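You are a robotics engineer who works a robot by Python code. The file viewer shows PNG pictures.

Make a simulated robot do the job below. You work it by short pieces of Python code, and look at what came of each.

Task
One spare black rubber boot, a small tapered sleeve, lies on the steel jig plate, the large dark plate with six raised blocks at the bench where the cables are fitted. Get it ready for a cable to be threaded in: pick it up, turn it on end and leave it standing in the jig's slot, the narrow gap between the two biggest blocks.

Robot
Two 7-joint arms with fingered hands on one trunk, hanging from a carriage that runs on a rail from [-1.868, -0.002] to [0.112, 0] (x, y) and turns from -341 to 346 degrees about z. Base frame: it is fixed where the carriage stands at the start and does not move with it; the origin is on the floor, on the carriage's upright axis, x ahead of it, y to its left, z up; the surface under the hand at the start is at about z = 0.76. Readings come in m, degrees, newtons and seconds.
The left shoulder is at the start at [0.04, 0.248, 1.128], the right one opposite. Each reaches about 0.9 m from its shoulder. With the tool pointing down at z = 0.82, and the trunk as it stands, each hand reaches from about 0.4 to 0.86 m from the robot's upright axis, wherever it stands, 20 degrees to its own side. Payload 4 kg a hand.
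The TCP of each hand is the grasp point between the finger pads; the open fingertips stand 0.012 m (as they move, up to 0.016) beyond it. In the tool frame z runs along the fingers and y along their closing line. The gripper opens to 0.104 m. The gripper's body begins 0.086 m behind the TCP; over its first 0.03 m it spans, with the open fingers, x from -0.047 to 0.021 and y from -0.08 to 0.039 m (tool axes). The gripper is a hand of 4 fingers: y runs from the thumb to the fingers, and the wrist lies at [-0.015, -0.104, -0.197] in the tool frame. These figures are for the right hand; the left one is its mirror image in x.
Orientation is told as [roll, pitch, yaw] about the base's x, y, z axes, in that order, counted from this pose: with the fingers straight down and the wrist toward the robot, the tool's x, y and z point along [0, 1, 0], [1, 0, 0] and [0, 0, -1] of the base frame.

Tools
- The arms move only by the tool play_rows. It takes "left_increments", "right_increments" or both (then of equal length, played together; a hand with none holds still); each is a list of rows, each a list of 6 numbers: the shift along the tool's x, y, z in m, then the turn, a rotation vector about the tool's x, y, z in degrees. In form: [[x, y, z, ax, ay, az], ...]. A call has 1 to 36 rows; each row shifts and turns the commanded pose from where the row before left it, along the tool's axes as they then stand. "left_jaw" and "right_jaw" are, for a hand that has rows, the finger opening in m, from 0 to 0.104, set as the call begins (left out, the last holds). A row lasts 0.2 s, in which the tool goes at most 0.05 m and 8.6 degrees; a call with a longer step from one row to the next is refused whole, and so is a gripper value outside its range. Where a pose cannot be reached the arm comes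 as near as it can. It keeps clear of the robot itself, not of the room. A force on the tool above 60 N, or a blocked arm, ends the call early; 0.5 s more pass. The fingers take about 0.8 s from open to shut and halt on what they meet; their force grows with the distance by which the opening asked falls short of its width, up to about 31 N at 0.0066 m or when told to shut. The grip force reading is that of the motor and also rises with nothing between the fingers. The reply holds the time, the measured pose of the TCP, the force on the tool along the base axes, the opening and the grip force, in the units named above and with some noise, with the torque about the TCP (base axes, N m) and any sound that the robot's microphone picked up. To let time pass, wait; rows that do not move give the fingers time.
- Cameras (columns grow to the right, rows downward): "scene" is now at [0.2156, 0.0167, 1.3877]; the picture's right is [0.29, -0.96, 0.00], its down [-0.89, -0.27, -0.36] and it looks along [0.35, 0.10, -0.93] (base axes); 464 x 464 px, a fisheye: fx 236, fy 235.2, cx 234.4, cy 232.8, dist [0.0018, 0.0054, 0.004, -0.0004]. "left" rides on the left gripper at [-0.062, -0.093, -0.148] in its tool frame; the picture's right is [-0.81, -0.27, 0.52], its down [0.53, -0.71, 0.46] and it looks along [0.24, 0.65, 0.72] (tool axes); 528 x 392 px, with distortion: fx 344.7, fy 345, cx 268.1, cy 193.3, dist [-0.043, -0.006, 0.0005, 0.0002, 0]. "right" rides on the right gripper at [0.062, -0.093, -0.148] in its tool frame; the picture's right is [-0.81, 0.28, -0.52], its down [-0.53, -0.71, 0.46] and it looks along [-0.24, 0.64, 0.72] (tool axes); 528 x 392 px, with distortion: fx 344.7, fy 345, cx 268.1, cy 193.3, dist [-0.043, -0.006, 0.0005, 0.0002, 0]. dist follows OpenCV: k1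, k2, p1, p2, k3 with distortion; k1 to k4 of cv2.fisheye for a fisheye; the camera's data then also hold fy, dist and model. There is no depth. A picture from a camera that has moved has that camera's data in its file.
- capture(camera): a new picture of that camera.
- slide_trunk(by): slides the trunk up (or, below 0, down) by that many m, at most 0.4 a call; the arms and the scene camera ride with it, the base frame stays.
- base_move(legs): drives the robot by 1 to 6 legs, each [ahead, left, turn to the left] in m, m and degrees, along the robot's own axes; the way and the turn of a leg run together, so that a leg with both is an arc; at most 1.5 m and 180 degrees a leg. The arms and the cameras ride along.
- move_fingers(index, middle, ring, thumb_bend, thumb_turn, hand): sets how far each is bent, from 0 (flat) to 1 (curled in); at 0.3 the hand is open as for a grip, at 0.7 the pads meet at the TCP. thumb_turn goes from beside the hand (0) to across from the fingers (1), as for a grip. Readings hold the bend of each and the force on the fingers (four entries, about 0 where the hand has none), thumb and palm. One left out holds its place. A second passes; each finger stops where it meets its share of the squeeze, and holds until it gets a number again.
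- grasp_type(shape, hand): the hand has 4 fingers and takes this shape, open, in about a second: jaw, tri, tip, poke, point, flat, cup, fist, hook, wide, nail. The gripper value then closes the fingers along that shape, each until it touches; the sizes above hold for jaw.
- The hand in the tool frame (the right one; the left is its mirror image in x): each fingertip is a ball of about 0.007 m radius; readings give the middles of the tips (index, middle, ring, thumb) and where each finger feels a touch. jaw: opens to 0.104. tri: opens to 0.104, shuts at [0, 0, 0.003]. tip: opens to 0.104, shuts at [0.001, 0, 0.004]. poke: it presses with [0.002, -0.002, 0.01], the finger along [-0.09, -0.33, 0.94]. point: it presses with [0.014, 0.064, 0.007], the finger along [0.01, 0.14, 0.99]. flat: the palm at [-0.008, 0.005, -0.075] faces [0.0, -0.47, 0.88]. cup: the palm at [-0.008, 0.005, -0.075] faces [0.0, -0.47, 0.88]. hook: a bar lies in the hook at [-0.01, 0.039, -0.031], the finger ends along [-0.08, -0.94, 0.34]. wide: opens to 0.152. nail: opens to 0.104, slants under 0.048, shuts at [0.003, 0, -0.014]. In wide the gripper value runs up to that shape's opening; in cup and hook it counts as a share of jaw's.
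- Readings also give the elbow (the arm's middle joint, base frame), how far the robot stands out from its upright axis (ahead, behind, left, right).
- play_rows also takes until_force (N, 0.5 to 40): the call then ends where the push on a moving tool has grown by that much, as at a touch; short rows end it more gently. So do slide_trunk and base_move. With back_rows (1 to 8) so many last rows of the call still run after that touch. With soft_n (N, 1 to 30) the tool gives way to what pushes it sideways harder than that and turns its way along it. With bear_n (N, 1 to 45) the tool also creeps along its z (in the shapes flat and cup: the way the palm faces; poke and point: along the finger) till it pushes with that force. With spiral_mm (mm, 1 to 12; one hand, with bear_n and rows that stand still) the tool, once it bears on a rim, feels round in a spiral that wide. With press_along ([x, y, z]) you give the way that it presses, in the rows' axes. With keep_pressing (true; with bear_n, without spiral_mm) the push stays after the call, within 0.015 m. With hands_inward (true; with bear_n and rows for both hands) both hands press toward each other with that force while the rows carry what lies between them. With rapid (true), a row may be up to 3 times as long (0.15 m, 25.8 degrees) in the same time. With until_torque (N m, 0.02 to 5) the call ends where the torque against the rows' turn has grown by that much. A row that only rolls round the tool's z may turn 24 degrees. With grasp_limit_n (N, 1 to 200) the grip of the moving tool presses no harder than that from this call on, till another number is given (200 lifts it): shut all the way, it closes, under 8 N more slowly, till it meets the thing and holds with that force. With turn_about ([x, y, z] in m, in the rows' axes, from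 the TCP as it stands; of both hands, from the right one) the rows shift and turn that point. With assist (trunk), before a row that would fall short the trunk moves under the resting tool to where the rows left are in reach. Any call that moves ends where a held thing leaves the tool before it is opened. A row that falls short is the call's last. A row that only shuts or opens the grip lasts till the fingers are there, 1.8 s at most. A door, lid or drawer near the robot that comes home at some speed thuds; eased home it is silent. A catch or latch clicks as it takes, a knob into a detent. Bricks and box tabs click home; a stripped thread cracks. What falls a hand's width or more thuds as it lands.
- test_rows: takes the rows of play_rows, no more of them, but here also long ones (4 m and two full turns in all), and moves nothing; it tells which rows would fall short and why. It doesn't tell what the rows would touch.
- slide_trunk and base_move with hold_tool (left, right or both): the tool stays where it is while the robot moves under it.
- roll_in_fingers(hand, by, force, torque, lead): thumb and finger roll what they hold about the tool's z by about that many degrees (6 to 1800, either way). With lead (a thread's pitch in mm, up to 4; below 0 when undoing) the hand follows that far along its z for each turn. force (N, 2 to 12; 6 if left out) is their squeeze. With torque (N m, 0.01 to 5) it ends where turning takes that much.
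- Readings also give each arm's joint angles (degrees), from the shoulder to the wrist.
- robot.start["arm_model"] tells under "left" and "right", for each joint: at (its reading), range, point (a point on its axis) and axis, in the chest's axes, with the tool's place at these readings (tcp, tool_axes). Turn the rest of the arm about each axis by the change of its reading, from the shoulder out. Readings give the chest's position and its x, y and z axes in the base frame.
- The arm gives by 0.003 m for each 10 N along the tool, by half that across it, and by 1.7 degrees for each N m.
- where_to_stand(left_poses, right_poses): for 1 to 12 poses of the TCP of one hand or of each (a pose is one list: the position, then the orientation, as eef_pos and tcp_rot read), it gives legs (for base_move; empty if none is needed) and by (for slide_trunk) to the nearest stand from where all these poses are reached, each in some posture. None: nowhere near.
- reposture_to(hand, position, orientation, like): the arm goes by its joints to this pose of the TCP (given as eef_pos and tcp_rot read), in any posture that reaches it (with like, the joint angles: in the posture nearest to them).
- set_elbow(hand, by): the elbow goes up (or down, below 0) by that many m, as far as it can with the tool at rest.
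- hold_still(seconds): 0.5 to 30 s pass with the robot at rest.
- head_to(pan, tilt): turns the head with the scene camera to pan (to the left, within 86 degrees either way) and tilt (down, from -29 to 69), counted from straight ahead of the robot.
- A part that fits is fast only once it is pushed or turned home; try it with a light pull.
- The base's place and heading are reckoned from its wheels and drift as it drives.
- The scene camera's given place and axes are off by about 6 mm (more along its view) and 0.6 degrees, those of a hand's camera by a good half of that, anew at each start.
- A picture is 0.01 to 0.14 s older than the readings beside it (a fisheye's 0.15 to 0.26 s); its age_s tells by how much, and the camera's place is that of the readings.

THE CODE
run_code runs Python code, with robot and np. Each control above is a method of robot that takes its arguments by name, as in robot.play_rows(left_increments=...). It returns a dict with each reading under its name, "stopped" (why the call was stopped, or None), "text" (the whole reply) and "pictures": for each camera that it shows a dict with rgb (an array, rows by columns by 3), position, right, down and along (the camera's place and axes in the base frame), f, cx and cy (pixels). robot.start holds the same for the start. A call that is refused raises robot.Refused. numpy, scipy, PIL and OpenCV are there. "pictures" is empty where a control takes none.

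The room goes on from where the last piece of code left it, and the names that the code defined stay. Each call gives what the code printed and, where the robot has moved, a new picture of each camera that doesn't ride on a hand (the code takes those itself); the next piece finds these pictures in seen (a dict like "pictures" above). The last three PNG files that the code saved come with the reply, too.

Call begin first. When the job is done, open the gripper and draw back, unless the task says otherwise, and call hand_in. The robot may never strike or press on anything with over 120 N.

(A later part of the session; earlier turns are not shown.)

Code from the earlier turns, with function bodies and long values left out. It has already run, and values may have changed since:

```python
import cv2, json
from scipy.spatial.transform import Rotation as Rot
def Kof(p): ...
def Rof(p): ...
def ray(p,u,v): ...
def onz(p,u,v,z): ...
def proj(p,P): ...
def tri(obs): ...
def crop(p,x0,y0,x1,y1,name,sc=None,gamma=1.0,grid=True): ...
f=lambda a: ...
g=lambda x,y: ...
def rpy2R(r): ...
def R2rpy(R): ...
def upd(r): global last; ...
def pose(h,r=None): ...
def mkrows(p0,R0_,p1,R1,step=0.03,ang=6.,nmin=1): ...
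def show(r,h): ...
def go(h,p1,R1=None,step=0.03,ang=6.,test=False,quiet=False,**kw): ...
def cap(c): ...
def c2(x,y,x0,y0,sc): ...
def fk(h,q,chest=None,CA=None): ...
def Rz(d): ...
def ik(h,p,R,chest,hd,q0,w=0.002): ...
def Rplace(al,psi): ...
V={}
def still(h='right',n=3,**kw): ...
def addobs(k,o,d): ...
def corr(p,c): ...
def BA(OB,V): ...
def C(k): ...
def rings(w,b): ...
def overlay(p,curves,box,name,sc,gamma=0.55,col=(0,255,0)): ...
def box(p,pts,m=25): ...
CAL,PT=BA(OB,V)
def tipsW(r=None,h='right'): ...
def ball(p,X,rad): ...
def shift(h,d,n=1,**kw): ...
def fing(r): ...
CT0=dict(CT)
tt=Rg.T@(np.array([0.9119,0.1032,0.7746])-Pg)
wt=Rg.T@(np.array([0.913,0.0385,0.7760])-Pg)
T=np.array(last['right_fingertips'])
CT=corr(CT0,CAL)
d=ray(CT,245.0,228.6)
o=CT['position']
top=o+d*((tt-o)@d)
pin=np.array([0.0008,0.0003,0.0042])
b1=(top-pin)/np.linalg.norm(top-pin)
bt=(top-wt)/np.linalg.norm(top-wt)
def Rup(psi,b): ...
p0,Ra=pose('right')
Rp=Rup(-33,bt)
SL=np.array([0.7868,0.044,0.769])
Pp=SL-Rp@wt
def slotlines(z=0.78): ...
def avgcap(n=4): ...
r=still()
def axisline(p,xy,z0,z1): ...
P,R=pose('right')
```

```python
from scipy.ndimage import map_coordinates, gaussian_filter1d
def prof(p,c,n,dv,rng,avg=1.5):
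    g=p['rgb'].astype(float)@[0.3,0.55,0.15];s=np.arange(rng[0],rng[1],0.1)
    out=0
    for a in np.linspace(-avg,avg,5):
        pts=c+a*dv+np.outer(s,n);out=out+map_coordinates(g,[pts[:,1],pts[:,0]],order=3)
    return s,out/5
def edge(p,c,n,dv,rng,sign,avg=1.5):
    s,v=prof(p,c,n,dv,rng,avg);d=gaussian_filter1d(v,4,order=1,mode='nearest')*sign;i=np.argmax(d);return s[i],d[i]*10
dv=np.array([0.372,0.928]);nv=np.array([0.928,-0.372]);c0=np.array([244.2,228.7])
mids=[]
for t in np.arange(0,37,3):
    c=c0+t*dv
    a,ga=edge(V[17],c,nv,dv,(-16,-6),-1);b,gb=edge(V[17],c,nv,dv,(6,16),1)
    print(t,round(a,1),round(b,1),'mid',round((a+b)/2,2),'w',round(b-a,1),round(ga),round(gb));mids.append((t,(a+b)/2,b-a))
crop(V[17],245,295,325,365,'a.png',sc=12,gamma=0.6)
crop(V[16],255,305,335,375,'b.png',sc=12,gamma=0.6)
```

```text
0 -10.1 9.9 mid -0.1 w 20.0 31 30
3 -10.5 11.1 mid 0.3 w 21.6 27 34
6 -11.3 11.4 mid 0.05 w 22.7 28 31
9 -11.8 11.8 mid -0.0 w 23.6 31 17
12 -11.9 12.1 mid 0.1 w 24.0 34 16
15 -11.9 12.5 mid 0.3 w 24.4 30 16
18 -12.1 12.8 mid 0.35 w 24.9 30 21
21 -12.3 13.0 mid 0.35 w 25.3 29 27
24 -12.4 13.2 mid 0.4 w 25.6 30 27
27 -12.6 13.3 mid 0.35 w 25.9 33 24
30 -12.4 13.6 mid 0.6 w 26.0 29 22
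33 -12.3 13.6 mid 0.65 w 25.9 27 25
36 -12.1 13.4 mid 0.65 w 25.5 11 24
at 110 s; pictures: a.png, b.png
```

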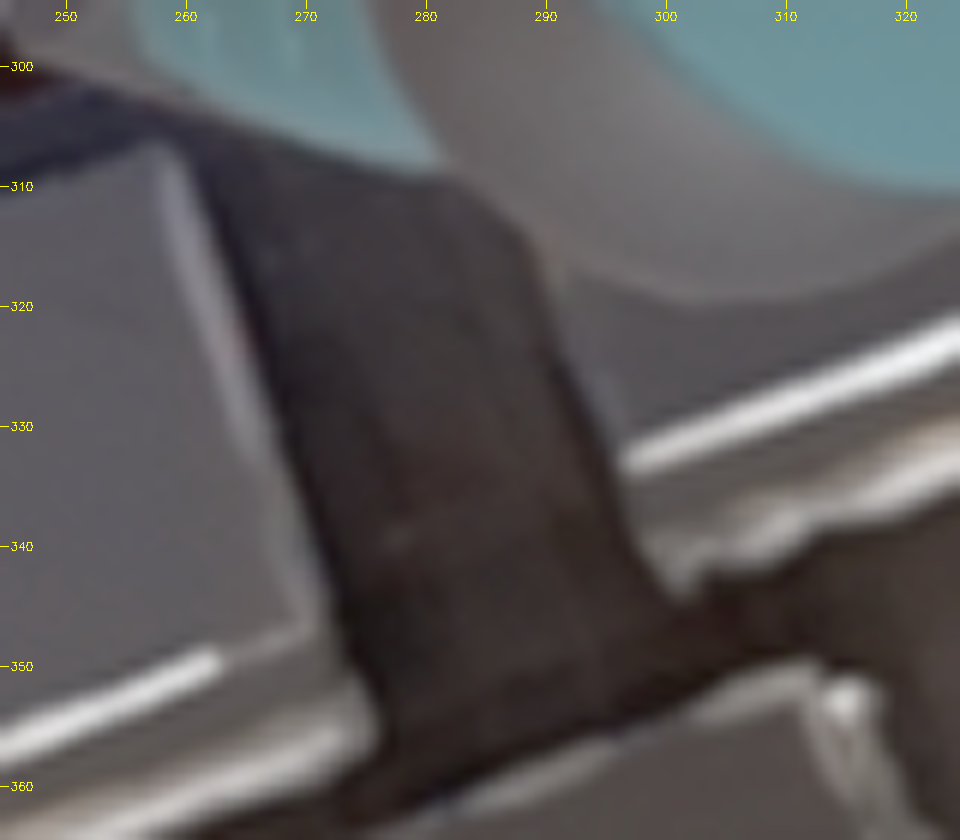

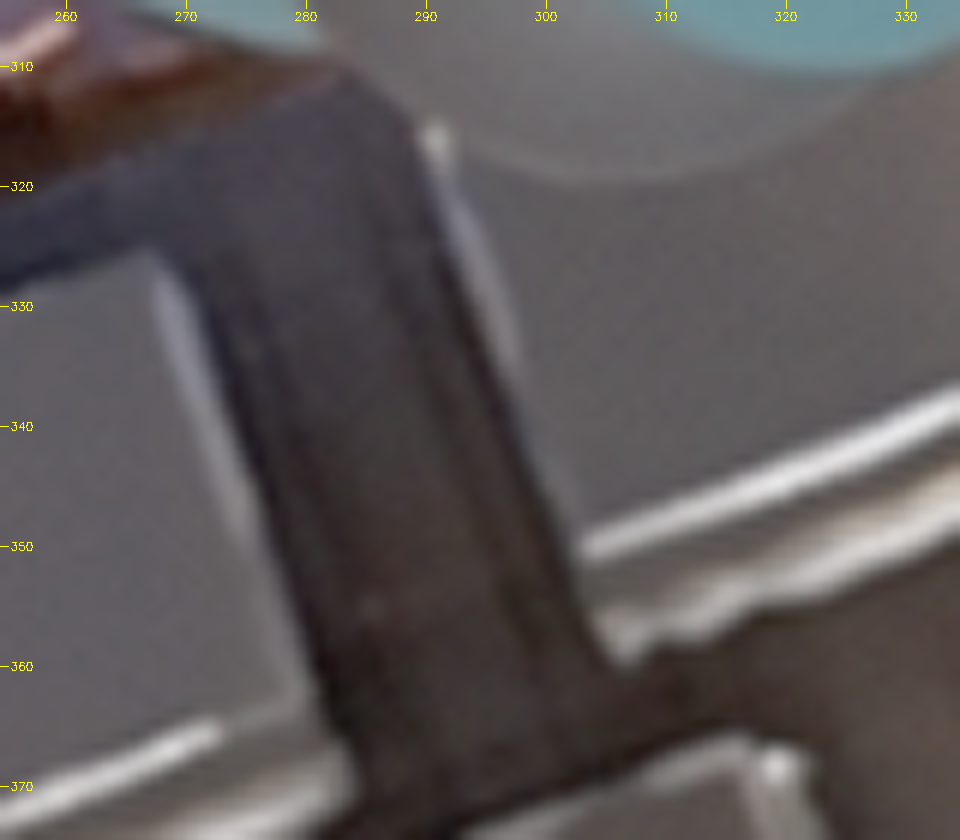

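```python
def slotmeas(k,ys=np.arange(0.030,0.056,0.003),z=0.779,verbose=True):
    p=C(k);out={}
    for nm,x0,sg in [('far',0.7957,-1),('near',0.7780,1)]:
        xs=[]
        for y in ys:
            c=proj(p,[x0,y,z])[0];d=proj(p,[x0,y+0.001,z])[0]-c;d/=np.linalg.norm(d);n=np.array([d[1],-d[0]])
            s,gr=edge(V[k],c,n,d,(-4,4),sg);W=onz(p,*(c+s*n),z);xs.append((W[0],W[1],gr,*c))
        out[nm]=np.array(xs)
        if verbose: print(nm,np.round(out[nm][:,0]*1000,1),np.round(out[nm][:,2]))
    return out
for k in (16,17): print(k);slotmeas(k)
# wide end from view 5
p=C(5);w5=PT['wide0'];t5=PT['thin0'];ax=(t5-w5)/np.linalg.norm(t5-w5)
for s in [0.001,0.003,0.006,0.01,0.02,0.03,0.04]:
    X=w5+ax*s;c=proj(p,X)[0];d=proj(p,X+ax*.001)[0]-c;d/=np.linalg.norm(d);n=np.array([d[1],-d[0]])
    ss,v=prof(V[5],c,n,d,(-15,15));dep=(X-p['position'])@p['along'];print(s,'mm/px',round(dep/344.7*1000,3),np.round(v[::10]).astype(int))
# axis plane of the boot
mm=np.array(mids);k1,k0=np.polyfit(mm[:,0],mm[:,1],1)
ua=c0+k0*nv;ub=c0+36*dv+(k0+36*k1)*nv;print(ua,ub)
def axisx(k,y=None):
    p=C(k);n=np.cross(ray(p,*ua),ray(p,*ub));o=p['position'];P,R=pose('right');B=P+R@wt;Tp=P+R@top
    return [np.r_[o[0]-(n[1]*(X[1]-o[1])+n[2]*(X[2]-o[2]))/n[0],X[1],X[2]] for X in (Tp,B)]
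print(axisx(17))
```

```text
16
far [796.2 795.7 795.5 795.6 795.6 795.5 795.4 795.6 795.5] [10. 28. 33. 35. 38. 39. 35. 23. 25.]
near [777.8 778.2 778.2 778.4 778.4 778.4 778.4 778.6 778.4] [39. 23. 28. 31. 29. 28. 18. 19. 21.]
17
far [796.4 796.3 796.2 796.1 796.2 796.2 796.1 796.  796. ] [27. 32. 32. 34. 33. 31. 27. 28. 24.]
near [780.  777.8 776.1 780.  779.  779.  779.3 779.1 778.7] [ 2.  1.  2. 11. 17. 14. 12. 17. 18.]
0.001 mm/px 0.74 [38 37 37 36 37 43 38 30 32 41 46 44 42 43 50 61 66 58 43 34 29 26 24 21
 19 21 27 28 24 32]
0.003 mm/px 0.736 [38 38 38 36 37 40 35 29 31 41 48 47 43 43 50 61 67 58 43 33 28 26 24 22
 20 21 28 29 22 21]
0.006 mm/px 0.73 [39 36 35 35 36 39 39 31 30 38 45 45 39 40 47 59 66 57 41 31 27 24 23 21
 21 25 33 24 20 19]
0.01 mm/px 0.722 [37 35 34 34 33 35 35 29 29 37 44 44 38 38 45 58 65 56 41 31 26 24 21 20
 20 25 30 23 20 20]
0.02 mm/px 0.702 [38 37 37 36 35 36 37 28 27 33 40 38 34 33 39 51 59 50 37 29 25 24 23 20
 20 22 26 22 19 19]
0.03 mm/px 0.681 [39 38 37 36 35 38 34 28 28 33 37 37 35 37 40 47 49 44 34 28 25 23 21 19
 16 17 22 22 17 17]
0.04 mm/px 0.661 [37 35 36 36 37 40 34 29 33 40 45 44 41 41 46 55 59 52 40 32 28 24 21 18
 15 15 18 17 15 17]
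[244.175 228.71 ] [258.1881 261.8691]
[array([0.7861, 0.0416, 0.8744]), array([0.7847, 0.0418, 0.8095])]
at 110 s; pictures: none, as the robot has not moved
```

```python
# update in-hand axis so it lies in the measured plane
nT=np.cross(ray(CT,*ua),ray(CT,*ub));nT/=np.linalg.norm(nT)
wt=wt-nT*((wt-CT['position'])@nT);top=top-nT*((top-CT['position'])@nT);bt=(top-wt)/np.linalg.norm(top-wt);print(wt,top,bt)
def rel(d,rv=(0,0,0),n=1,about=None,**kw):
    P,R=pose('right');dR=Rot.from_rotvec(np.radians(rv)).as_matrix()
    A=P+R@(wt if about is None else about);P1=A+np.array(d)+dR@(P-A)
    rows=mkrows(P,R,P1,dR@R,nmin=n)
    return upd(robot.play_rows(right_increments=rows,**kw))
def rect(k,z,x0,x1,y0,y1,res=0.0002):
    xs=np.arange(x0,x1,res);ys=np.arange(y0,y1,res);X,Y=np.meshgrid(xs,ys)
    uv=proj(C(k),np.c_[X.ravel(),Y.ravel(),np.full(X.size,z)])
    g=V[k]['rgb'].astype(float)@[0.3,0.55,0.15]
    return map_coordinates(g,[uv[:,1],uv[:,0]],order=3,mode='nearest').reshape(X.shape).astype(np.float32)
def match(k,ref=17,z=0.7753,reg=(0.766,0.806,0.0655,0.078),m=0.005):
    T=rect(ref,z,*reg);I=rect(k,z,reg[0]-m,reg[1]+m,reg[2]-m,reg[3]+m)
    s=cv2.matchTemplate(np.sqrt(np.clip(I,1,None)),np.sqrt(np.clip(T,1,None)),cv2.TM_CCOEFF_NORMED);j,i=np.unravel_index(s.argmax(),s.shape)
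    return i*0.0002-m,j*0.0002-m,float(s.max())
def topc(k,ref=17):
    g=lambda kk,b:cv2.resize((V[kk]['rgb'].astype(np.float32)@np.float32([0.3,0.55,0.15]))[b[1]:b[3],b[0]:b[2]],None,fx=5,fy=5,interpolation=cv2.INTER_CUBIC)
    s=cv2.matchTemplate(g(k,(222,208,268,251)),g(ref,(236,222,254,237)),cv2.TM_CCOEFF_NORMED);j,i=np.unravel_index(s.argmax(),s.shape)
    return i/5-14,j/5-14,round(float(s.max()),2)
def report(k):
    dx,dy,q=match(k);tp,bo=axisx(k)
    print('view',k,'mid block shift',round(dx*1000,1),round(dy*1000,1),round(q,2),'| slot x',round((0.7876+dx)*1000,1),'boot top',tp*1000,'bottom',bo*1000,'| off',round((bo[0]-0.7876-dx)*1000,2),'top px shift',topc(k))
print(match(16))
r=rel([0.0029,0.001,-0.015],[0,-1.2,0],n=5);r=still();fing(r)
V[18]=avgcap();report(18);o=slotmeas(18)
overlay(C(18),slotlines(),(190,200,382,392),'a.png',5,gamma=0.6)
```

```text
[-0.028   0.0001  0.0316] [ 0.0186  0.0004 -0.0136] [ 0.7183  0.0056 -0.6957]
(np.float64(-0.0005999999999999998), np.float64(0.0018000000000000004), 0.9804844260215759)
  eef_pos [0.7862, 0.0443, 0.8367]
  tcp_rot [45.7, -0.7, -122.9]
  mean force [-0.11, -0.28, 0.2]
  gripper_width 0.0112
  finger_force 2.5
  bend [0.65, 0.98, 0.99, 0.66, 1.0]
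  finger forces [2.5, 0.1, 0.1, 0.0, 2.4, 0.0]
  fingertips [[0.0009, 0.0129, 0.0041], [-0.0093, -0.0019, -0.0542], [-0.0248, -0.0052, -0.0617], [-0.0001, -0.0114, 0.0035]]
  touch [[-0.0007, 0.0082, 0.0042], None, None, [-0.0003, -0.0061, 0.0028]]
view 18 mid block shift -1.4 0.2 0.99 | slot x 786.2 boot top [786.9531  42.3797 859.536 ] bottom [786.689   42.148  794.6527] | off 0.49 top px shift (np.float64(0.0), np.float64(0.0), 1.0)
far [793.5 793.8 795.5 794.6 794.7 794.7 794.7 794.4 794.5] [ 6.  4.  4. 28. 28. 30. 25. 22. 21.]
near [775.6 775.5 780.3 779.7 776.4 779.2 775.8 780.2 778.4] [7. 2. 1. 1. 1. 1. 2. 8. 9.]
at 112 s; pictures: scene, a.png
```

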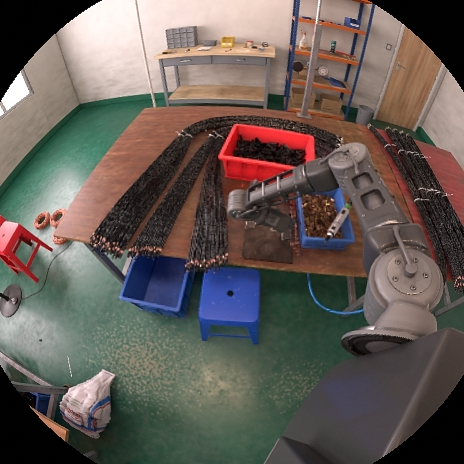

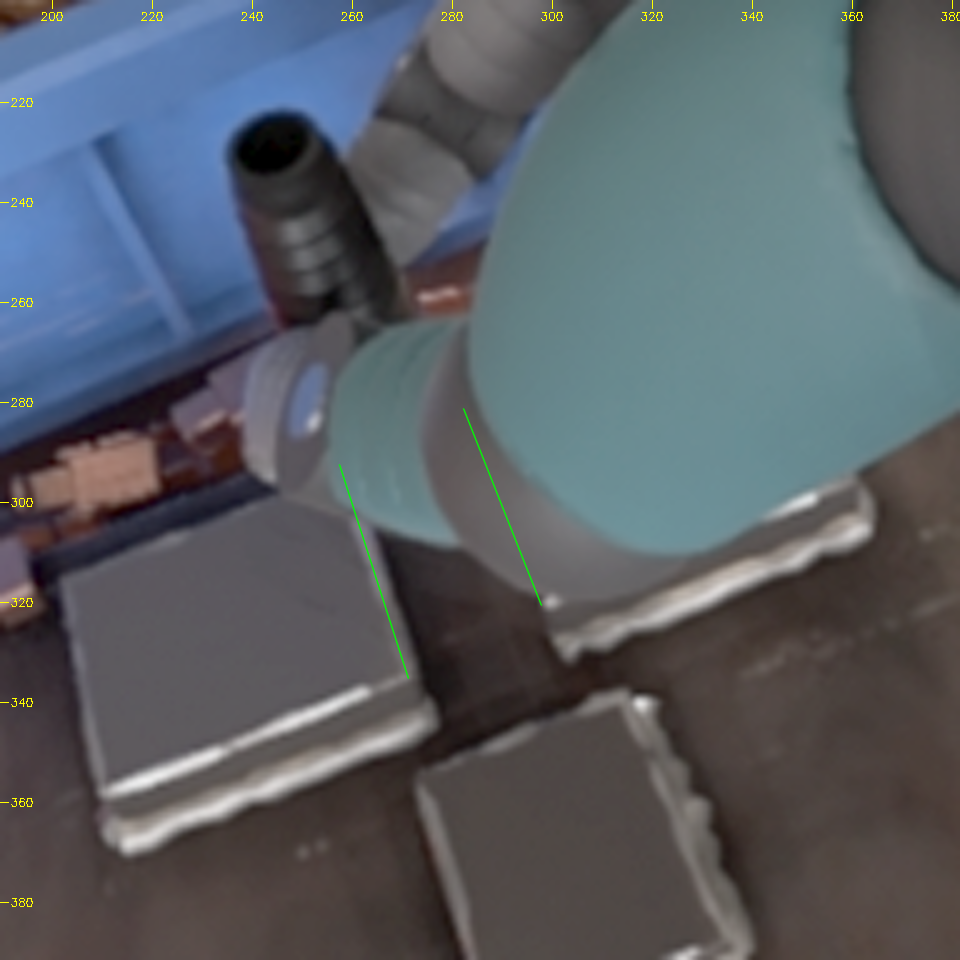

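```python
r=rel([-0.0004,0.0007,-0.0115],n=6,until_force=3);print(r['stopped']);r=still();fing(r)
V[19]=avgcap();report(19);o=slotmeas(19,ys=np.arange(0.048,0.058,0.002))
overlay(C(19),slotlines(),(190,200,382,392),'a.png',5,gamma=0.6)
```

```text
None
  eef_pos [0.7858, 0.0461, 0.8245]
  tcp_rot [45.7, -0.7, -123.1]
  mean force [0.11, -0.22, 0.04]
  gripper_width 0.0112
  finger_force 3.3
  bend [0.65, 0.98, 0.99, 0.66, 1.0]
  finger forces [2.4, 0.0, 0.1, 0.0, 2.5, 0.0]
  fingertips [[0.0009, 0.0129, 0.0041], [-0.0093, -0.0019, -0.0542], [-0.0248, -0.0052, -0.0617], [-0.0001, -0.0114, 0.0035]]
  touch [[-0.0003, 0.0079, 0.004], None, None, [0.0002, -0.0054, 0.0028]]
view 19 mid block shift 0.0 1.4 0.98 | slot x 787.6 boot top [788.3213  44.1704 847.336 ] bottom [788.0048  43.9402 782.4527] | off 0.4 top px shift (np.float64(0.1999999999999993), np.float64(0.0), 0.99)
far [795.9 795.9 795.8 795.9 796.  796.1] [22. 20. 18. 17. 20. 26.]
near [775.8 775.9 775.9 776.5 776.3 776.1] [3. 1. 2. 2. 2. 2.]
at 114 s; pictures: scene, a.png
```

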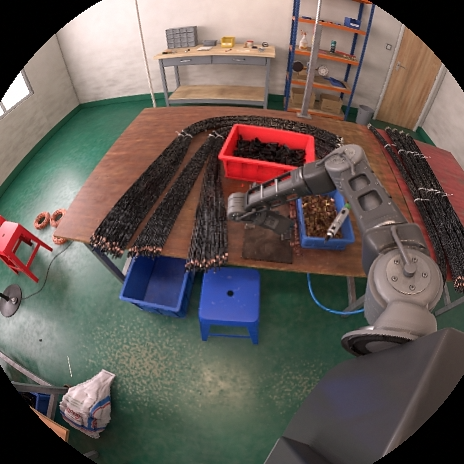

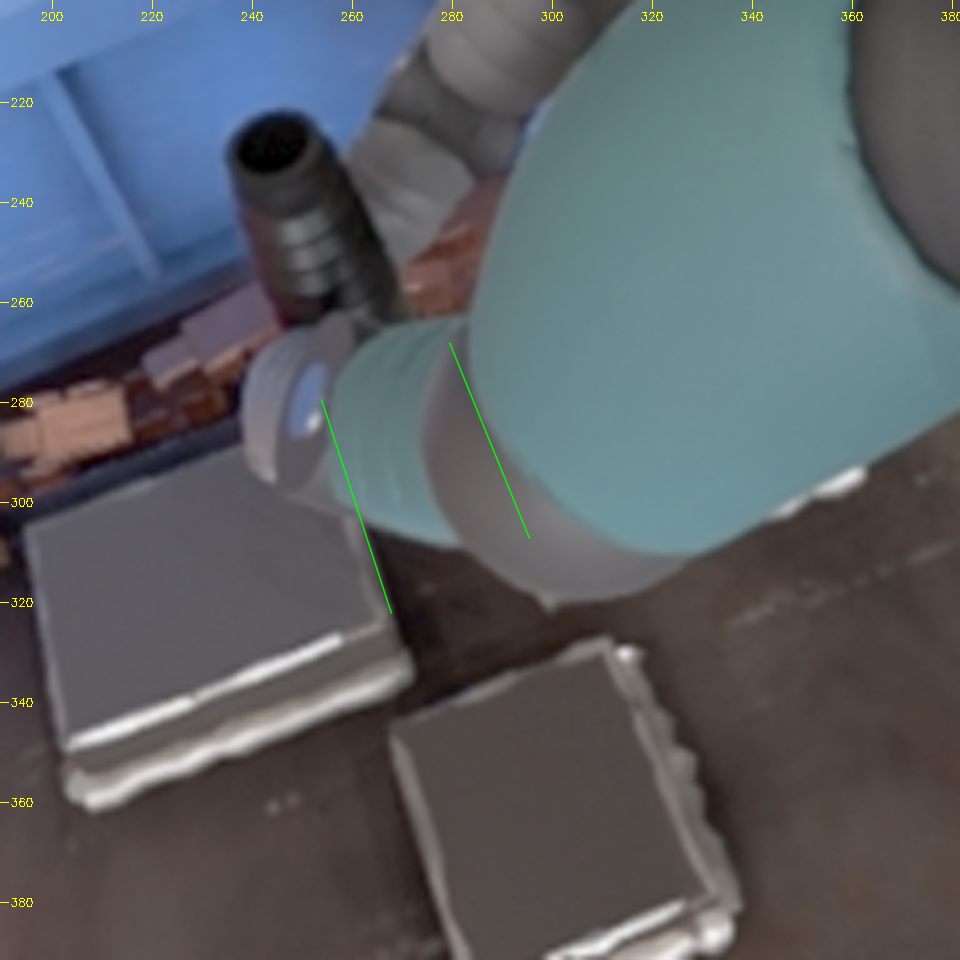

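```python
k=20
r=rel([-0.0005,0,-0.0005],n=1);r=still()
for i in range(4):
    r=rel([0,0,-0.002],n=3);r=still(n=4)
    V[k]=avgcap(2);report(k);print('   ',r['right_eef_pos'],r['right_mean force'],r['right_finger forces'],r['right_touch'])
    s=topc(k);k+=1
    if r['right_mean force'][2]>0.7 or abs(s[0])+abs(s[1])>1.3: print('contact?');break
overlay(C(k-1),slotlines(),(190,200,382,392),'a.png',5,gamma=0.6)
```

```text
view 20 mid block shift -1.2 -0.2 0.97 | slot x 786.4 boot top [785.9882  45.2704 843.836 ] bottom [785.6999  45.0402 778.9527] | off -0.7 top px shift (np.float64(0.0), np.float64(0.0), 1.0)
    [0.7854, 0.0472, 0.821] [0.08, 0.02, -0.46] [2.4, 0.0, 0.1, 0.0, 2.5, 0.1] [[0.0003, 0.0074, 0.0039], None, None, [0.0007, -0.0062, 0.0031]]
view 21 mid block shift -0.2 1.0 0.97 | slot x 787.4 boot top [787.2191  44.4704 843.536 ] bottom [786.8483  44.2402 778.6527] | off -0.55 top px shift (np.float64(0.0), np.float64(0.0), 1.0)
    [0.7846, 0.0464, 0.8207] [0.06, -0.15, 0.21] [2.4, 0.0, 0.1, 0.1, 2.5, 0.0] [[0.0, 0.0076, 0.0039], None, None, [0.0002, -0.0065, 0.0027]]
view 22 mid block shift -0.4 1.2 0.89 | slot x 787.2 boot top [787.3495  44.4704 840.436 ] bottom [786.9919  44.2402 775.5527] | off -0.21 top px shift (np.float64(0.0), np.float64(0.0), 0.99)
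    [0.7852, 0.0464, 0.8176] [0.06, 0.12, -0.09] [2.5, 0.0, 0.0, 0.0, 2.5, 0.1] [[0.0, 0.0082, 0.0042], None, None, [0.0007, -0.006, 0.0021]]
view 23 mid block shift 1.2 0.8 0.82 | slot x 788.8 boot top [789.0005  43.5704 838.536 ] bottom [788.7372  43.3402 773.6527] | off -0.06 top px shift (np.float64(0.0), np.float64(0.0), 0.99)
    [0.784, 0.0455, 0.8157] [0.04, 0.05, 0.2] [2.5, 0.1, 0.1, 0.0, 2.6, 0.0] [[-0.0007, 0.0075, 0.0037], None, None, [-0.0003, -0.0064, 0.0026]]
at 123 s; pictures: scene, a.png
```

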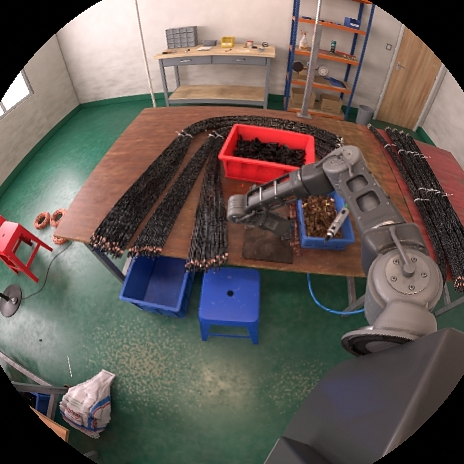

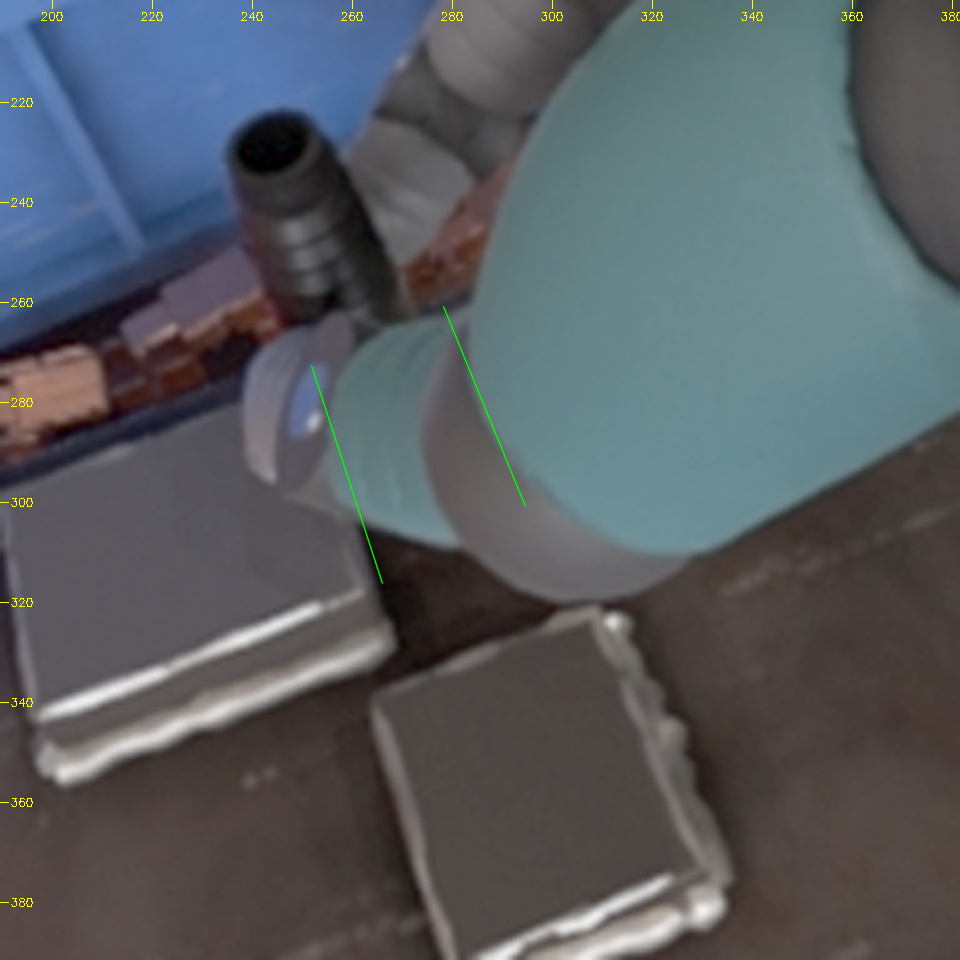

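```python
for i in range(8):
    r=rel([0,0,-0.001],n=2);r=still(n=5)
    V[k]=avgcap(2);report(k);print('   ',r['right_eef_pos'],r['right_mean force'],r['right_finger forces'],r['right_touch'])
    s=topc(k);k+=1
    if r['right_mean force'][2]>0.6 or abs(s[0])+abs(s[1])>0.9: print('contact?');break
overlay(C(k-1),slotlines(),(190,200,382,392),'a.png',5,gamma=0.6)
```

```text
view 24 mid block shift -0.6 0.2 0.78 | slot x 787.0 boot top [787.185   43.8704 837.536 ] bottom [786.9164  43.6402 772.6527] | off -0.08 top px shift (np.float64(0.0), np.float64(0.0), 0.99)
    [0.7847, 0.0458, 0.8147] [-0.18, -0.34, -0.11] [2.4, 0.0, 0.0, 0.0, 2.5, 0.0] [[-0.0005, 0.0086, 0.0037], None, None, [-0.0004, -0.0058, 0.0026]]
view 25 mid block shift 0.0 0.6 0.74 | slot x 787.6 boot top [787.7158  43.8704 836.536 ] bottom [787.5467  43.6402 771.6527] | off -0.05 top px shift (np.float64(0.0), np.float64(0.0), 0.99)
    [0.7854, 0.0458, 0.8137] [0.32, -0.02, 0.1] [2.3, 0.1, 0.1, 0.0, 2.5, 0.1] [[-0.0003, 0.008, 0.004], None, None, [0.0001, -0.0055, 0.0025]]
view 26 mid block shift -0.4 -0.6 0.75 | slot x 787.2 boot top [786.3586  44.0704 835.336 ] bottom [786.1535  43.8402 770.4527] | off -1.05 top px shift (np.float64(0.8000000000000007), np.float64(0.0), 0.99)
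    [0.7843, 0.046, 0.8125] [-0.19, -0.11, 0.0] [2.3, 0.0, 0.0, 0.1, 2.4, 0.0] [[-0.0004, 0.0078, 0.004], None, None, [0.0006, -0.006, 0.003]]
view 27 mid block shift -0.2 1.6 0.72 | slot x 787.4 boot top [786.5712  44.7704 834.036 ] bottom [786.3445  44.5402 769.1527] | off -1.06 top px shift (np.float64(0.8000000000000007), np.float64(0.0), 0.99)
    [0.784, 0.0467, 0.8112] [0.14, -0.19, 0.01] [2.3, 0.0, 0.0, 0.0, 2.5, 0.0] [[0.0001, 0.0075, 0.0044], None, None, [0.0, -0.006, 0.0027]]
view 28 mid block shift -1.0 0.2 0.69 | slot x 786.6 boot top [785.8715  44.1704 833.436 ] bottom [785.5431  43.9402 768.5527] | off -1.06 top px shift (np.float64(0.8000000000000007), np.float64(-0.1999999999999993), 0.98)
    [0.7845, 0.0461, 0.8106] [-0.26, -0.19, -0.01] [2.6, 0.0, 0.0, 0.0, 2.4, 0.0] [[-0.0008, 0.0076, 0.0032], None, None, [-0.0002, -0.006, 0.0029]]
contact?
at 131 s; pictures: scene, a.png
```

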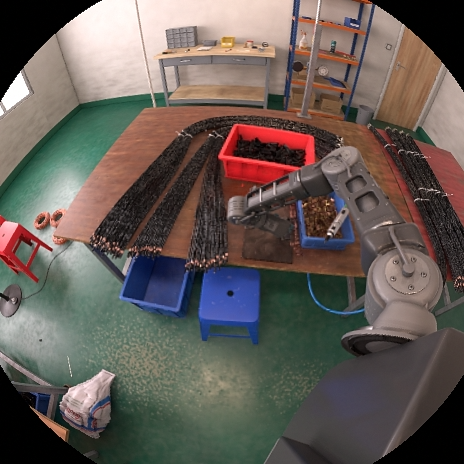

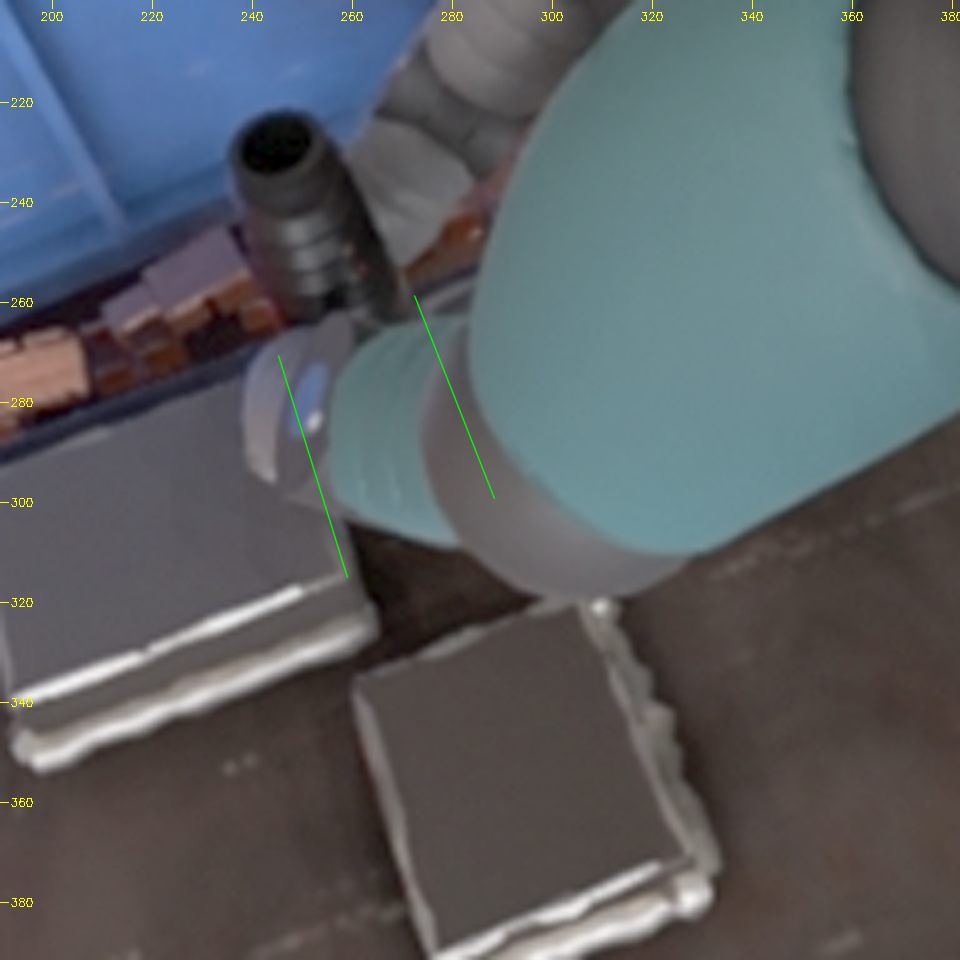

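```python
r=rel([0.0007,0,0],n=2);r=still(n=4);V[k]=avgcap(2);report(k);k+=1;print('   ',r['right_eef_pos'],r['right_mean force'])
for i in range(6):
    r=rel([0,0,-0.0007],n=2);r=still(n=5)
    V[k]=avgcap(2);report(k);print('   ',r['right_eef_pos'],r['right_mean force'],r['right_finger forces'],r['right_touch'])
    s=topc(k);k+=1
    if r['right_mean force'][2]>0.6 or abs(s[0])+abs(s[1])>2.2: print('contact?');break
overlay(C(k-1),slotlines(),(190,200,382,392),'a.png',5,gamma=0.6)
```

```text
view 29 mid block shift -1.2 -1.0 0.69 | slot x 786.4 boot top [786.5575  44.7704 835.136 ] bottom [786.2263  44.5402 770.2527] | off -0.17 top px shift (np.float64(0.1999999999999993), np.float64(0.0), 0.99)
    [0.7854, 0.0467, 0.8123] [0.21, -0.46, -0.08]
view 30 mid block shift -0.6 1.2 0.66 | slot x 787.0 boot top [787.4299  43.8704 833.936 ] bottom [787.0729  43.6402 769.0527] | off 0.07 top px shift (np.float64(0.1999999999999993), np.float64(0.0), 0.99)
    [0.7843, 0.0458, 0.8111] [-0.24, -0.15, -0.3] [2.4, 0.0, 0.0, 0.0, 2.5, 0.0] [[0.0004, 0.0081, 0.004], None, None, [-0.0005, -0.0064, 0.0023]]
view 31 mid block shift -1.4 0.0 0.62 | slot x 786.2 boot top [786.1051  45.4657 831.836 ] bottom [785.7213  45.2363 766.9527] | off -0.48 top px shift (np.float64(0.1999999999999993), np.float64(-0.1999999999999993), 0.98)
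    [0.7846, 0.0474, 0.809] [-0.13, -0.08, -0.06] [2.5, 0.1, 0.0, 0.0, 2.5, 0.0] [[0.0002, 0.0077, 0.0038], None, None, [0.0004, -0.0058, 0.0028]]
view 32 mid block shift -1.4 0.0 0.62 | slot x 786.2 boot top [786.1103  45.3657 831.836 ] bottom [785.7265  45.1363 766.9527] | off -0.47 top px shift (np.float64(0.1999999999999993), np.float64(-0.1999999999999993), 0.98)
    [0.7846, 0.0473, 0.809] [0.08, -0.35, 0.06] [2.4, 0.1, 0.0, 0.1, 2.4, 0.0] [[0.0005, 0.0083, 0.0045], None, None, [-0.0006, -0.0052, 0.003]]
view 33 mid block shift 0.4 0.0 0.54 | slot x 788.0 boot top [787.5525  44.5922 832.1417] bottom [787.2917  44.3001 767.2581] | off -0.71 top px shift (np.float64(0.5999999999999996), np.float64(-0.8000000000000007), 0.98)
    [0.7829, 0.0465, 0.8093] [-0.11, -0.05, 1.25] [2.7, 0.0, 0.0, 0.1, 2.7, 0.0] [[-0.0002, 0.0072, 0.0038], None, None, [0.0001, -0.0063, 0.0032]]
contact?
at 140 s; pictures: scene, a.png
```

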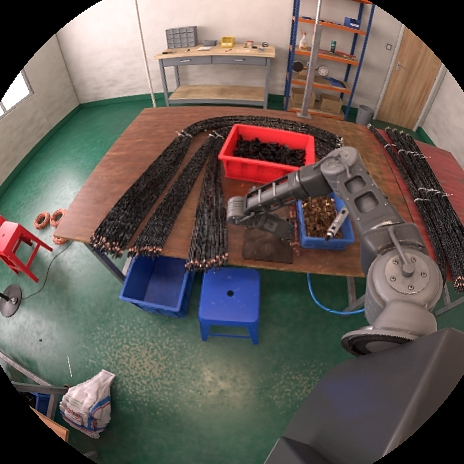

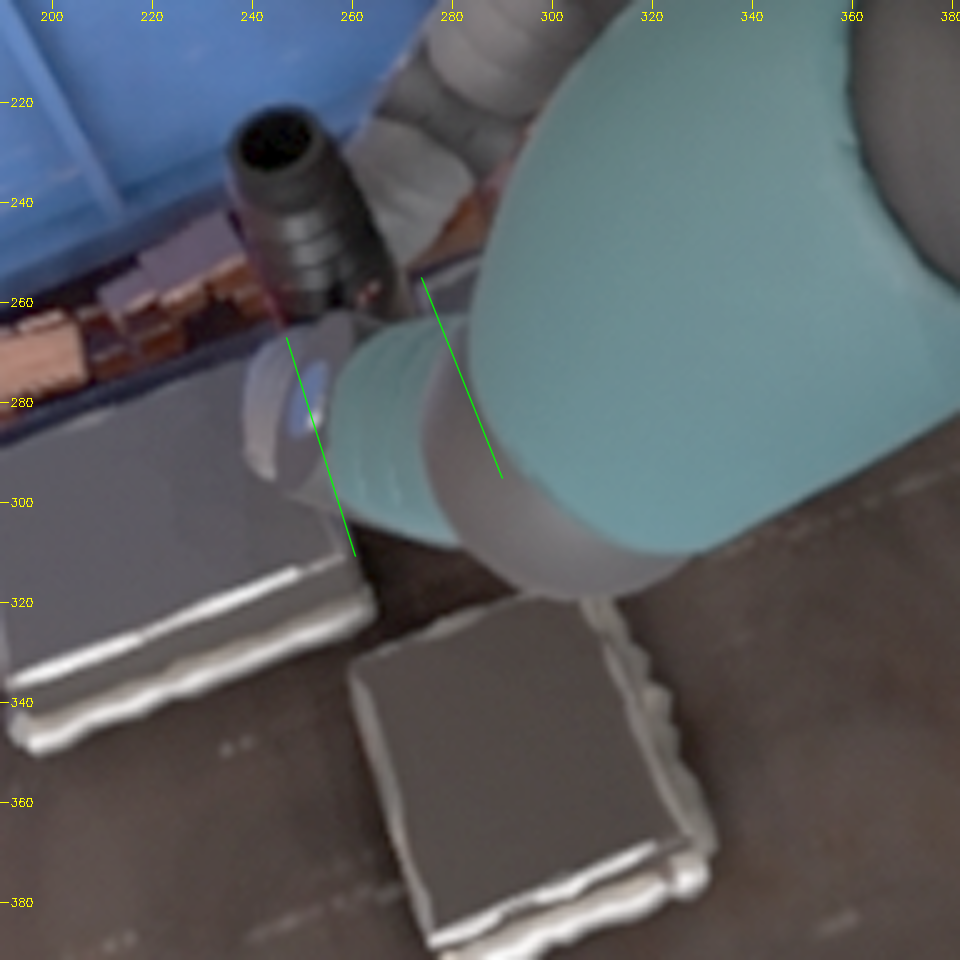

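```python
r=still(n=6,right_jaw=0.017);print(r['stopped']);fing(r)
V[k]=avgcap(2);print(topc(k));crop(V[k],190,190,350,350,'a.png',sc=6,gamma=0.6);k+=1
r=still(n=6,right_jaw=0.03);print(r['stopped']);fing(r)
V[k]=avgcap(2);print(topc(k));crop(V[k],190,190,350,350,'b.png',sc=6,gamma=0.6);k+=1
print([l for l in r['text'].split('\n') if 'sound' in l or 'heard' in l])
```

```text
None
  eef_pos [0.7828, 0.0465, 0.809]
  tcp_rot [45.8, -0.7, -123.1]
  mean force [0.0, -0.33, 0.27]
  gripper_width 0.0161
  finger_force 0.0
  bend [0.62, 0.93, 0.95, 0.64, 1.0]
  finger forces [0.0, 0.1, 0.1, 0.1, 0.0, 0.0]
  fingertips [[0.0016, 0.0162, 0.0044], [-0.0085, -0.0025, -0.0479], [-0.0246, -0.0068, -0.0553], [-0.0009, -0.0162, 0.0028]]
  touch None
(np.float64(0.8000000000000007), np.float64(-2.5999999999999996), 0.98)
None
  eef_pos [0.7828, 0.0465, 0.809]
  tcp_rot [45.8, -0.7, -123.1]
  mean force [0.04, -0.08, 0.12]
  gripper_width 0.0285
  finger_force 0.0
  bend [0.58, 0.93, 0.95, 0.59, 1.0]
  finger forces [0.0, 0.1, 0.1, 0.1, 0.0, 0.0]
  fingertips [[-0.0004, 0.0212, 0.0043], [-0.0089, -0.0041, -0.0472], [-0.0246, -0.0068, -0.0553], [-0.0003, -0.0231, 0.0027]]
  touch None
(np.float64(0.8000000000000007), np.float64(-2.8000000000000007), 0.98)
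[]
at 143 s; pictures: scene, a.png, b.png
```

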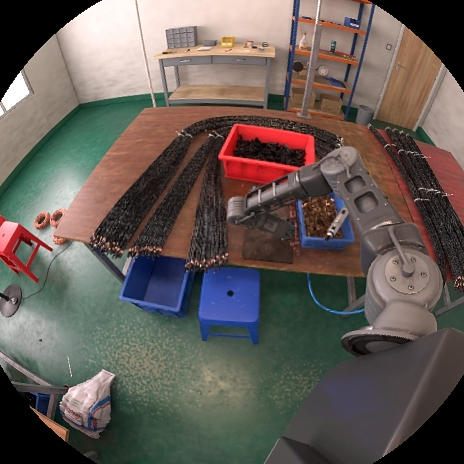

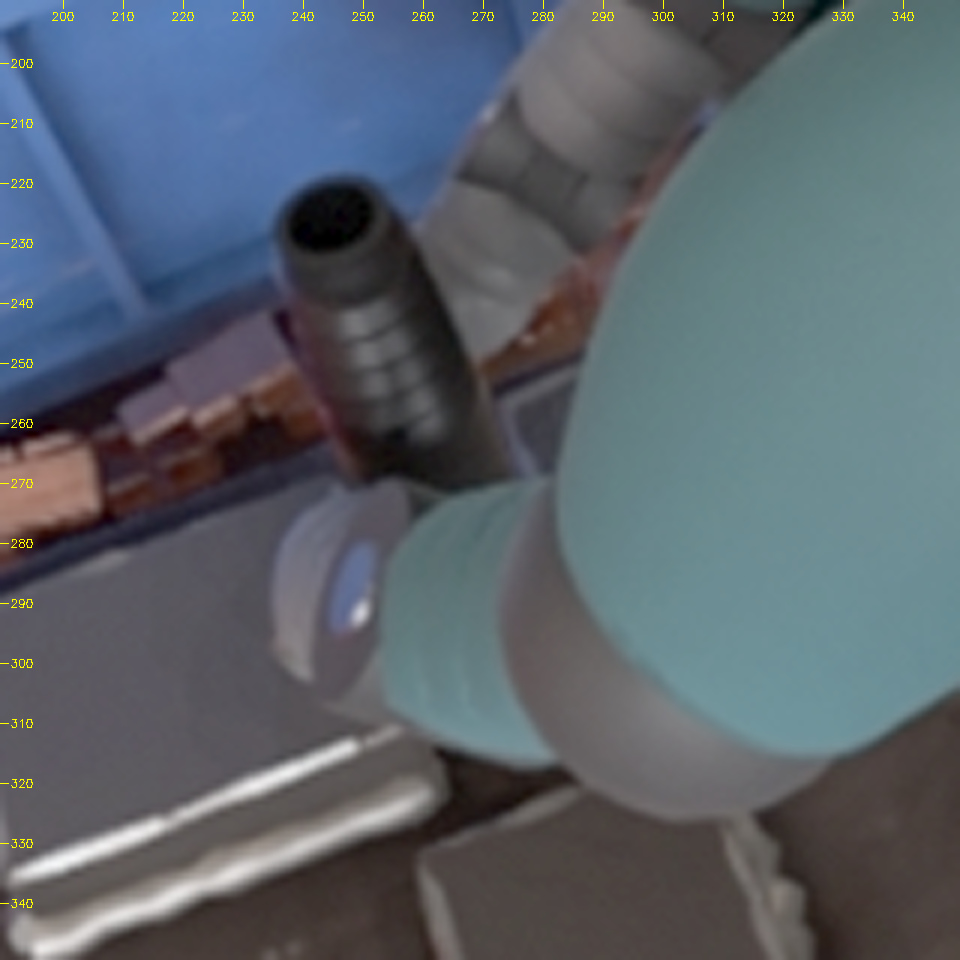

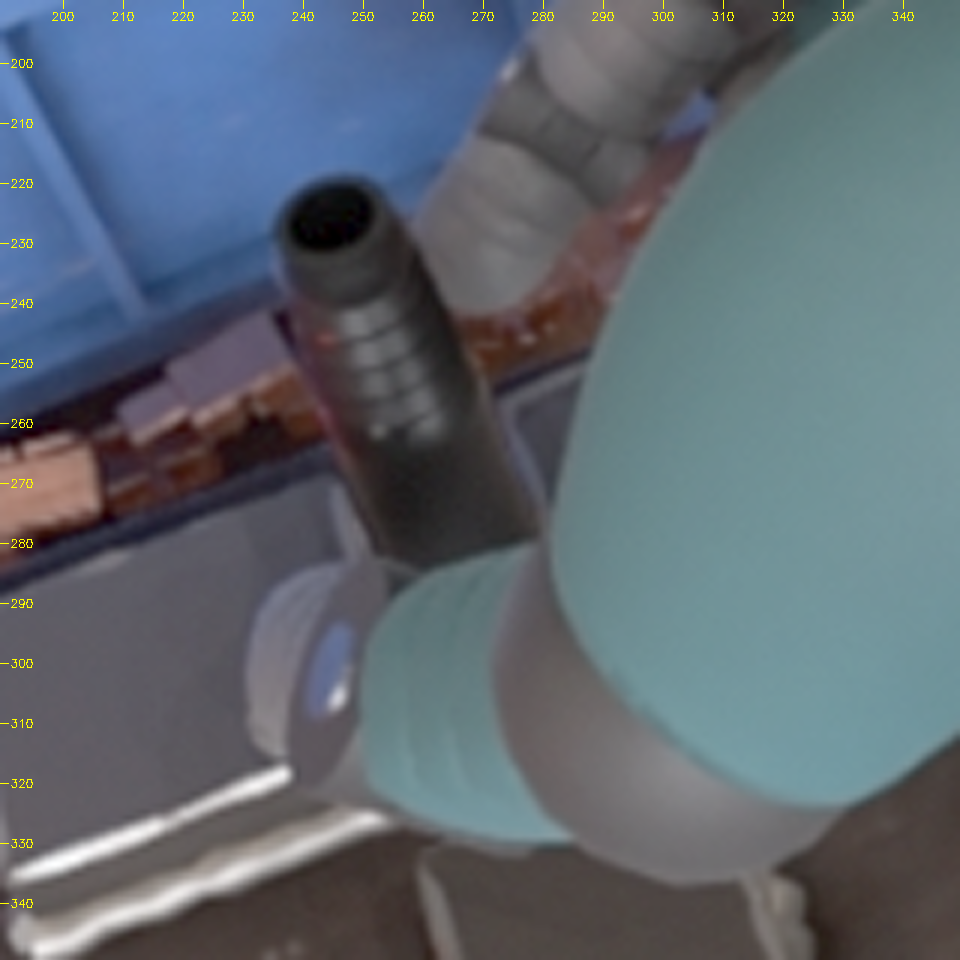

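```python
r=still(n=4,right_jaw=0.04)
r=upd(robot.play_rows(right_increments=[[0,0,-0.004,0,0,0]]*15,until_force=3));print(r['stopped']);r=still();fing(r)
V[40]=avgcap(2);crop(V[40],0,0,528,392,'a.png',sc=2)
r=go('right',[0.745,0.07,0.90],quiet=True,step=0.012);r=still();show(r,'right')
V[41]=avgcap(2);crop(V[41],0,0,528,392,'b.png',sc=2)
```

```text
None
  eef_pos [0.7472, 0.0708, 0.8486]
  tcp_rot [45.8, -0.7, -123.1]
  mean force [0.05, -0.15, 0.02]
  gripper_width 0.0374
  finger_force 0.1
  bend [0.54, 0.93, 0.95, 0.55, 1.0]
  finger forces [0.0, 0.0, 0.1, 0.0, 0.0, 0.0]
  fingertips [[0.0, 0.0268, 0.004], [-0.0089, -0.0041, -0.0472], [-0.0246, -0.0068, -0.0553], [0.0002, -0.0286, 0.0032]]
  touch None
stopped: None t 151.0
  eef_pos [0.7455, 0.0699, 0.9008]
  tcp_rot [45.8, -0.7, -123.1]
  ft_force [-0.2, 0.5, -0.3]
  ft_torque [0.01, 0.02, 0.02]
  gripper_width 0.0374
  finger_force 0.1
  finger forces [0.0, 0.0, 0.0, 0.0, 0.1, 0.0]
  joint angles [86.2, 76.3, -118.5, 100.0, -101.3, 115.1, 55.0]
  elbow [0.677, -0.0555, 1.215]
at 151 s; pictures: scene, a.png, b.png
```

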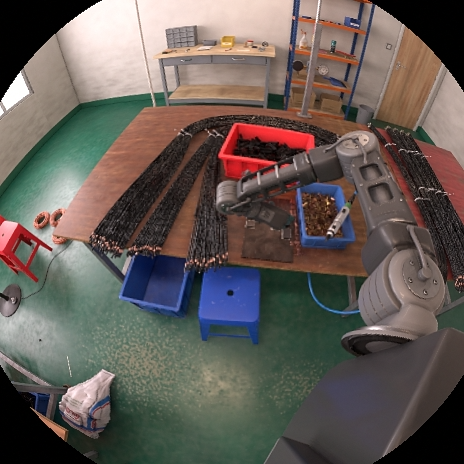

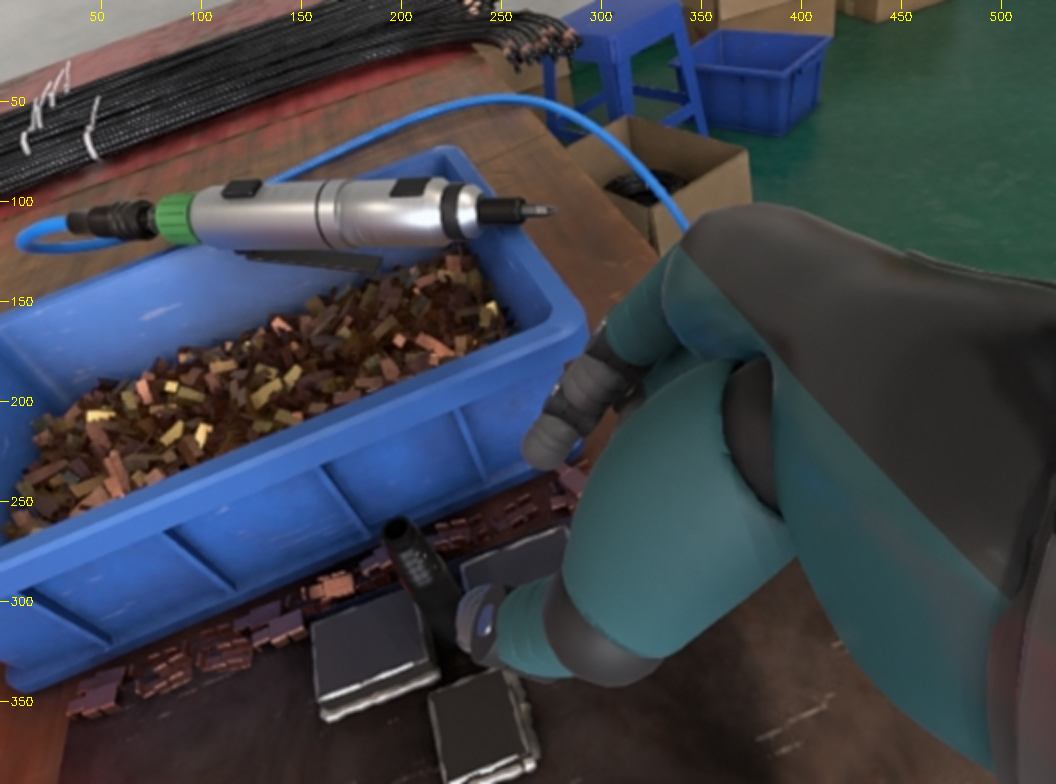

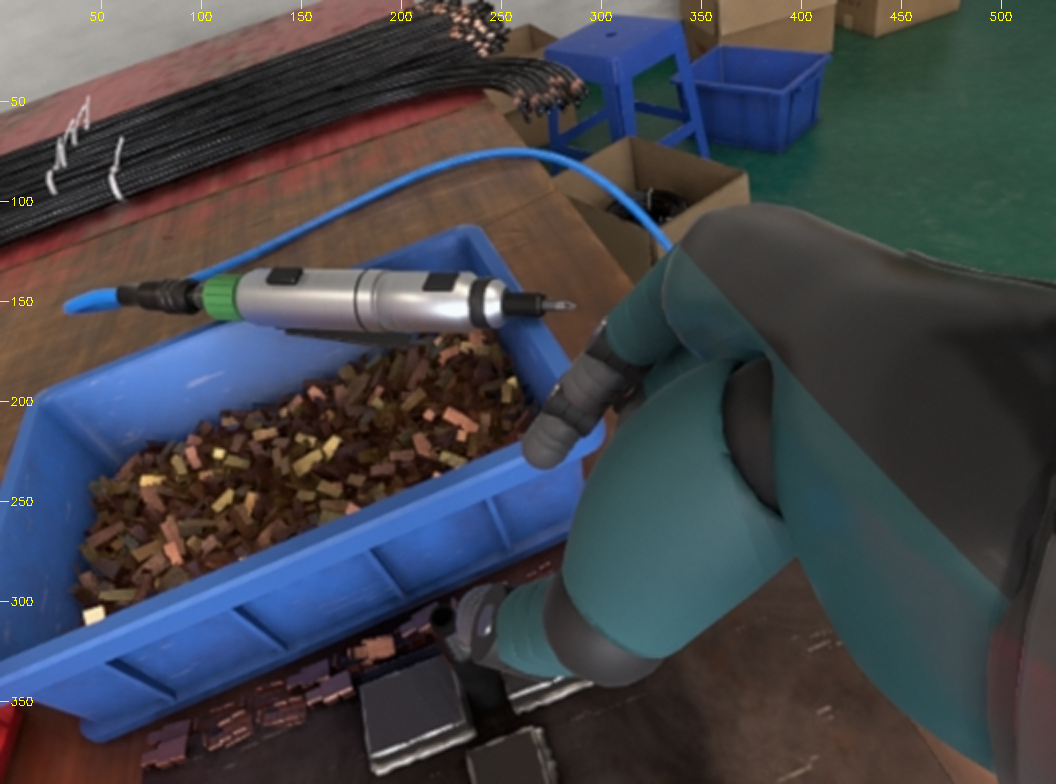

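```python
t=go('right',[0.78,0.10,0.92],[-30,0,-10],test=True)
r=go('right',[0.78,0.10,0.92],[-30,0,-10],quiet=True,step=0.015,ang=5);r=still();show(r,'right')
V[42]=avgcap(3);crop(V[42],0,0,528,392,'a.png',sc=2)
b=box(C(42),[[0.787,0.044,0.768],[0.787,0.044,0.835]],45);print(b);crop(V[42],*b,'b.png',sc=6,gamma=0.6)
r=go('right',[0.72,0.07,0.92],[0,0,0],quiet=True,step=0.015,ang=5);r=still()
V[43]=avgcap(3)
b=box(C(43),[[0.787,0.044,0.768],[0.787,0.044,0.835]],45);print(b);crop(V[43],*b,'c.png',sc=6,gamma=0.6)
```

```text
every row is in reach
right fingertips at the last pose, as now bent (base frame): [[0.806, 0.093, 0.917], [0.779, 0.116, 0.966], [0.774, 0.107, 0.981], [0.752, 0.103, 0.918]]
stopped: None t 157.3
  eef_pos [0.7797, 0.1003, 0.9213]
  tcp_rot [-29.7, -0.1, -10.3]
  ft_force [-0.6, 0.1, -0.6]
  ft_torque [0.02, 0.01, -0.04]
  gripper_width 0.0372
  finger_force 0.0
  finger forces [0.0, 0.0, 0.0, 0.0, 0.0, 0.0]
  joint angles [107.0, 89.0, -128.3, 109.0, -128.9, 103.7, -86.8]
  elbow [0.6669, -0.1277, 1.2244]
(101, 239, 249, 329)
(179, 193, 302, 307)
at 160 s; pictures: scene, a.png, b.png, c.png
```

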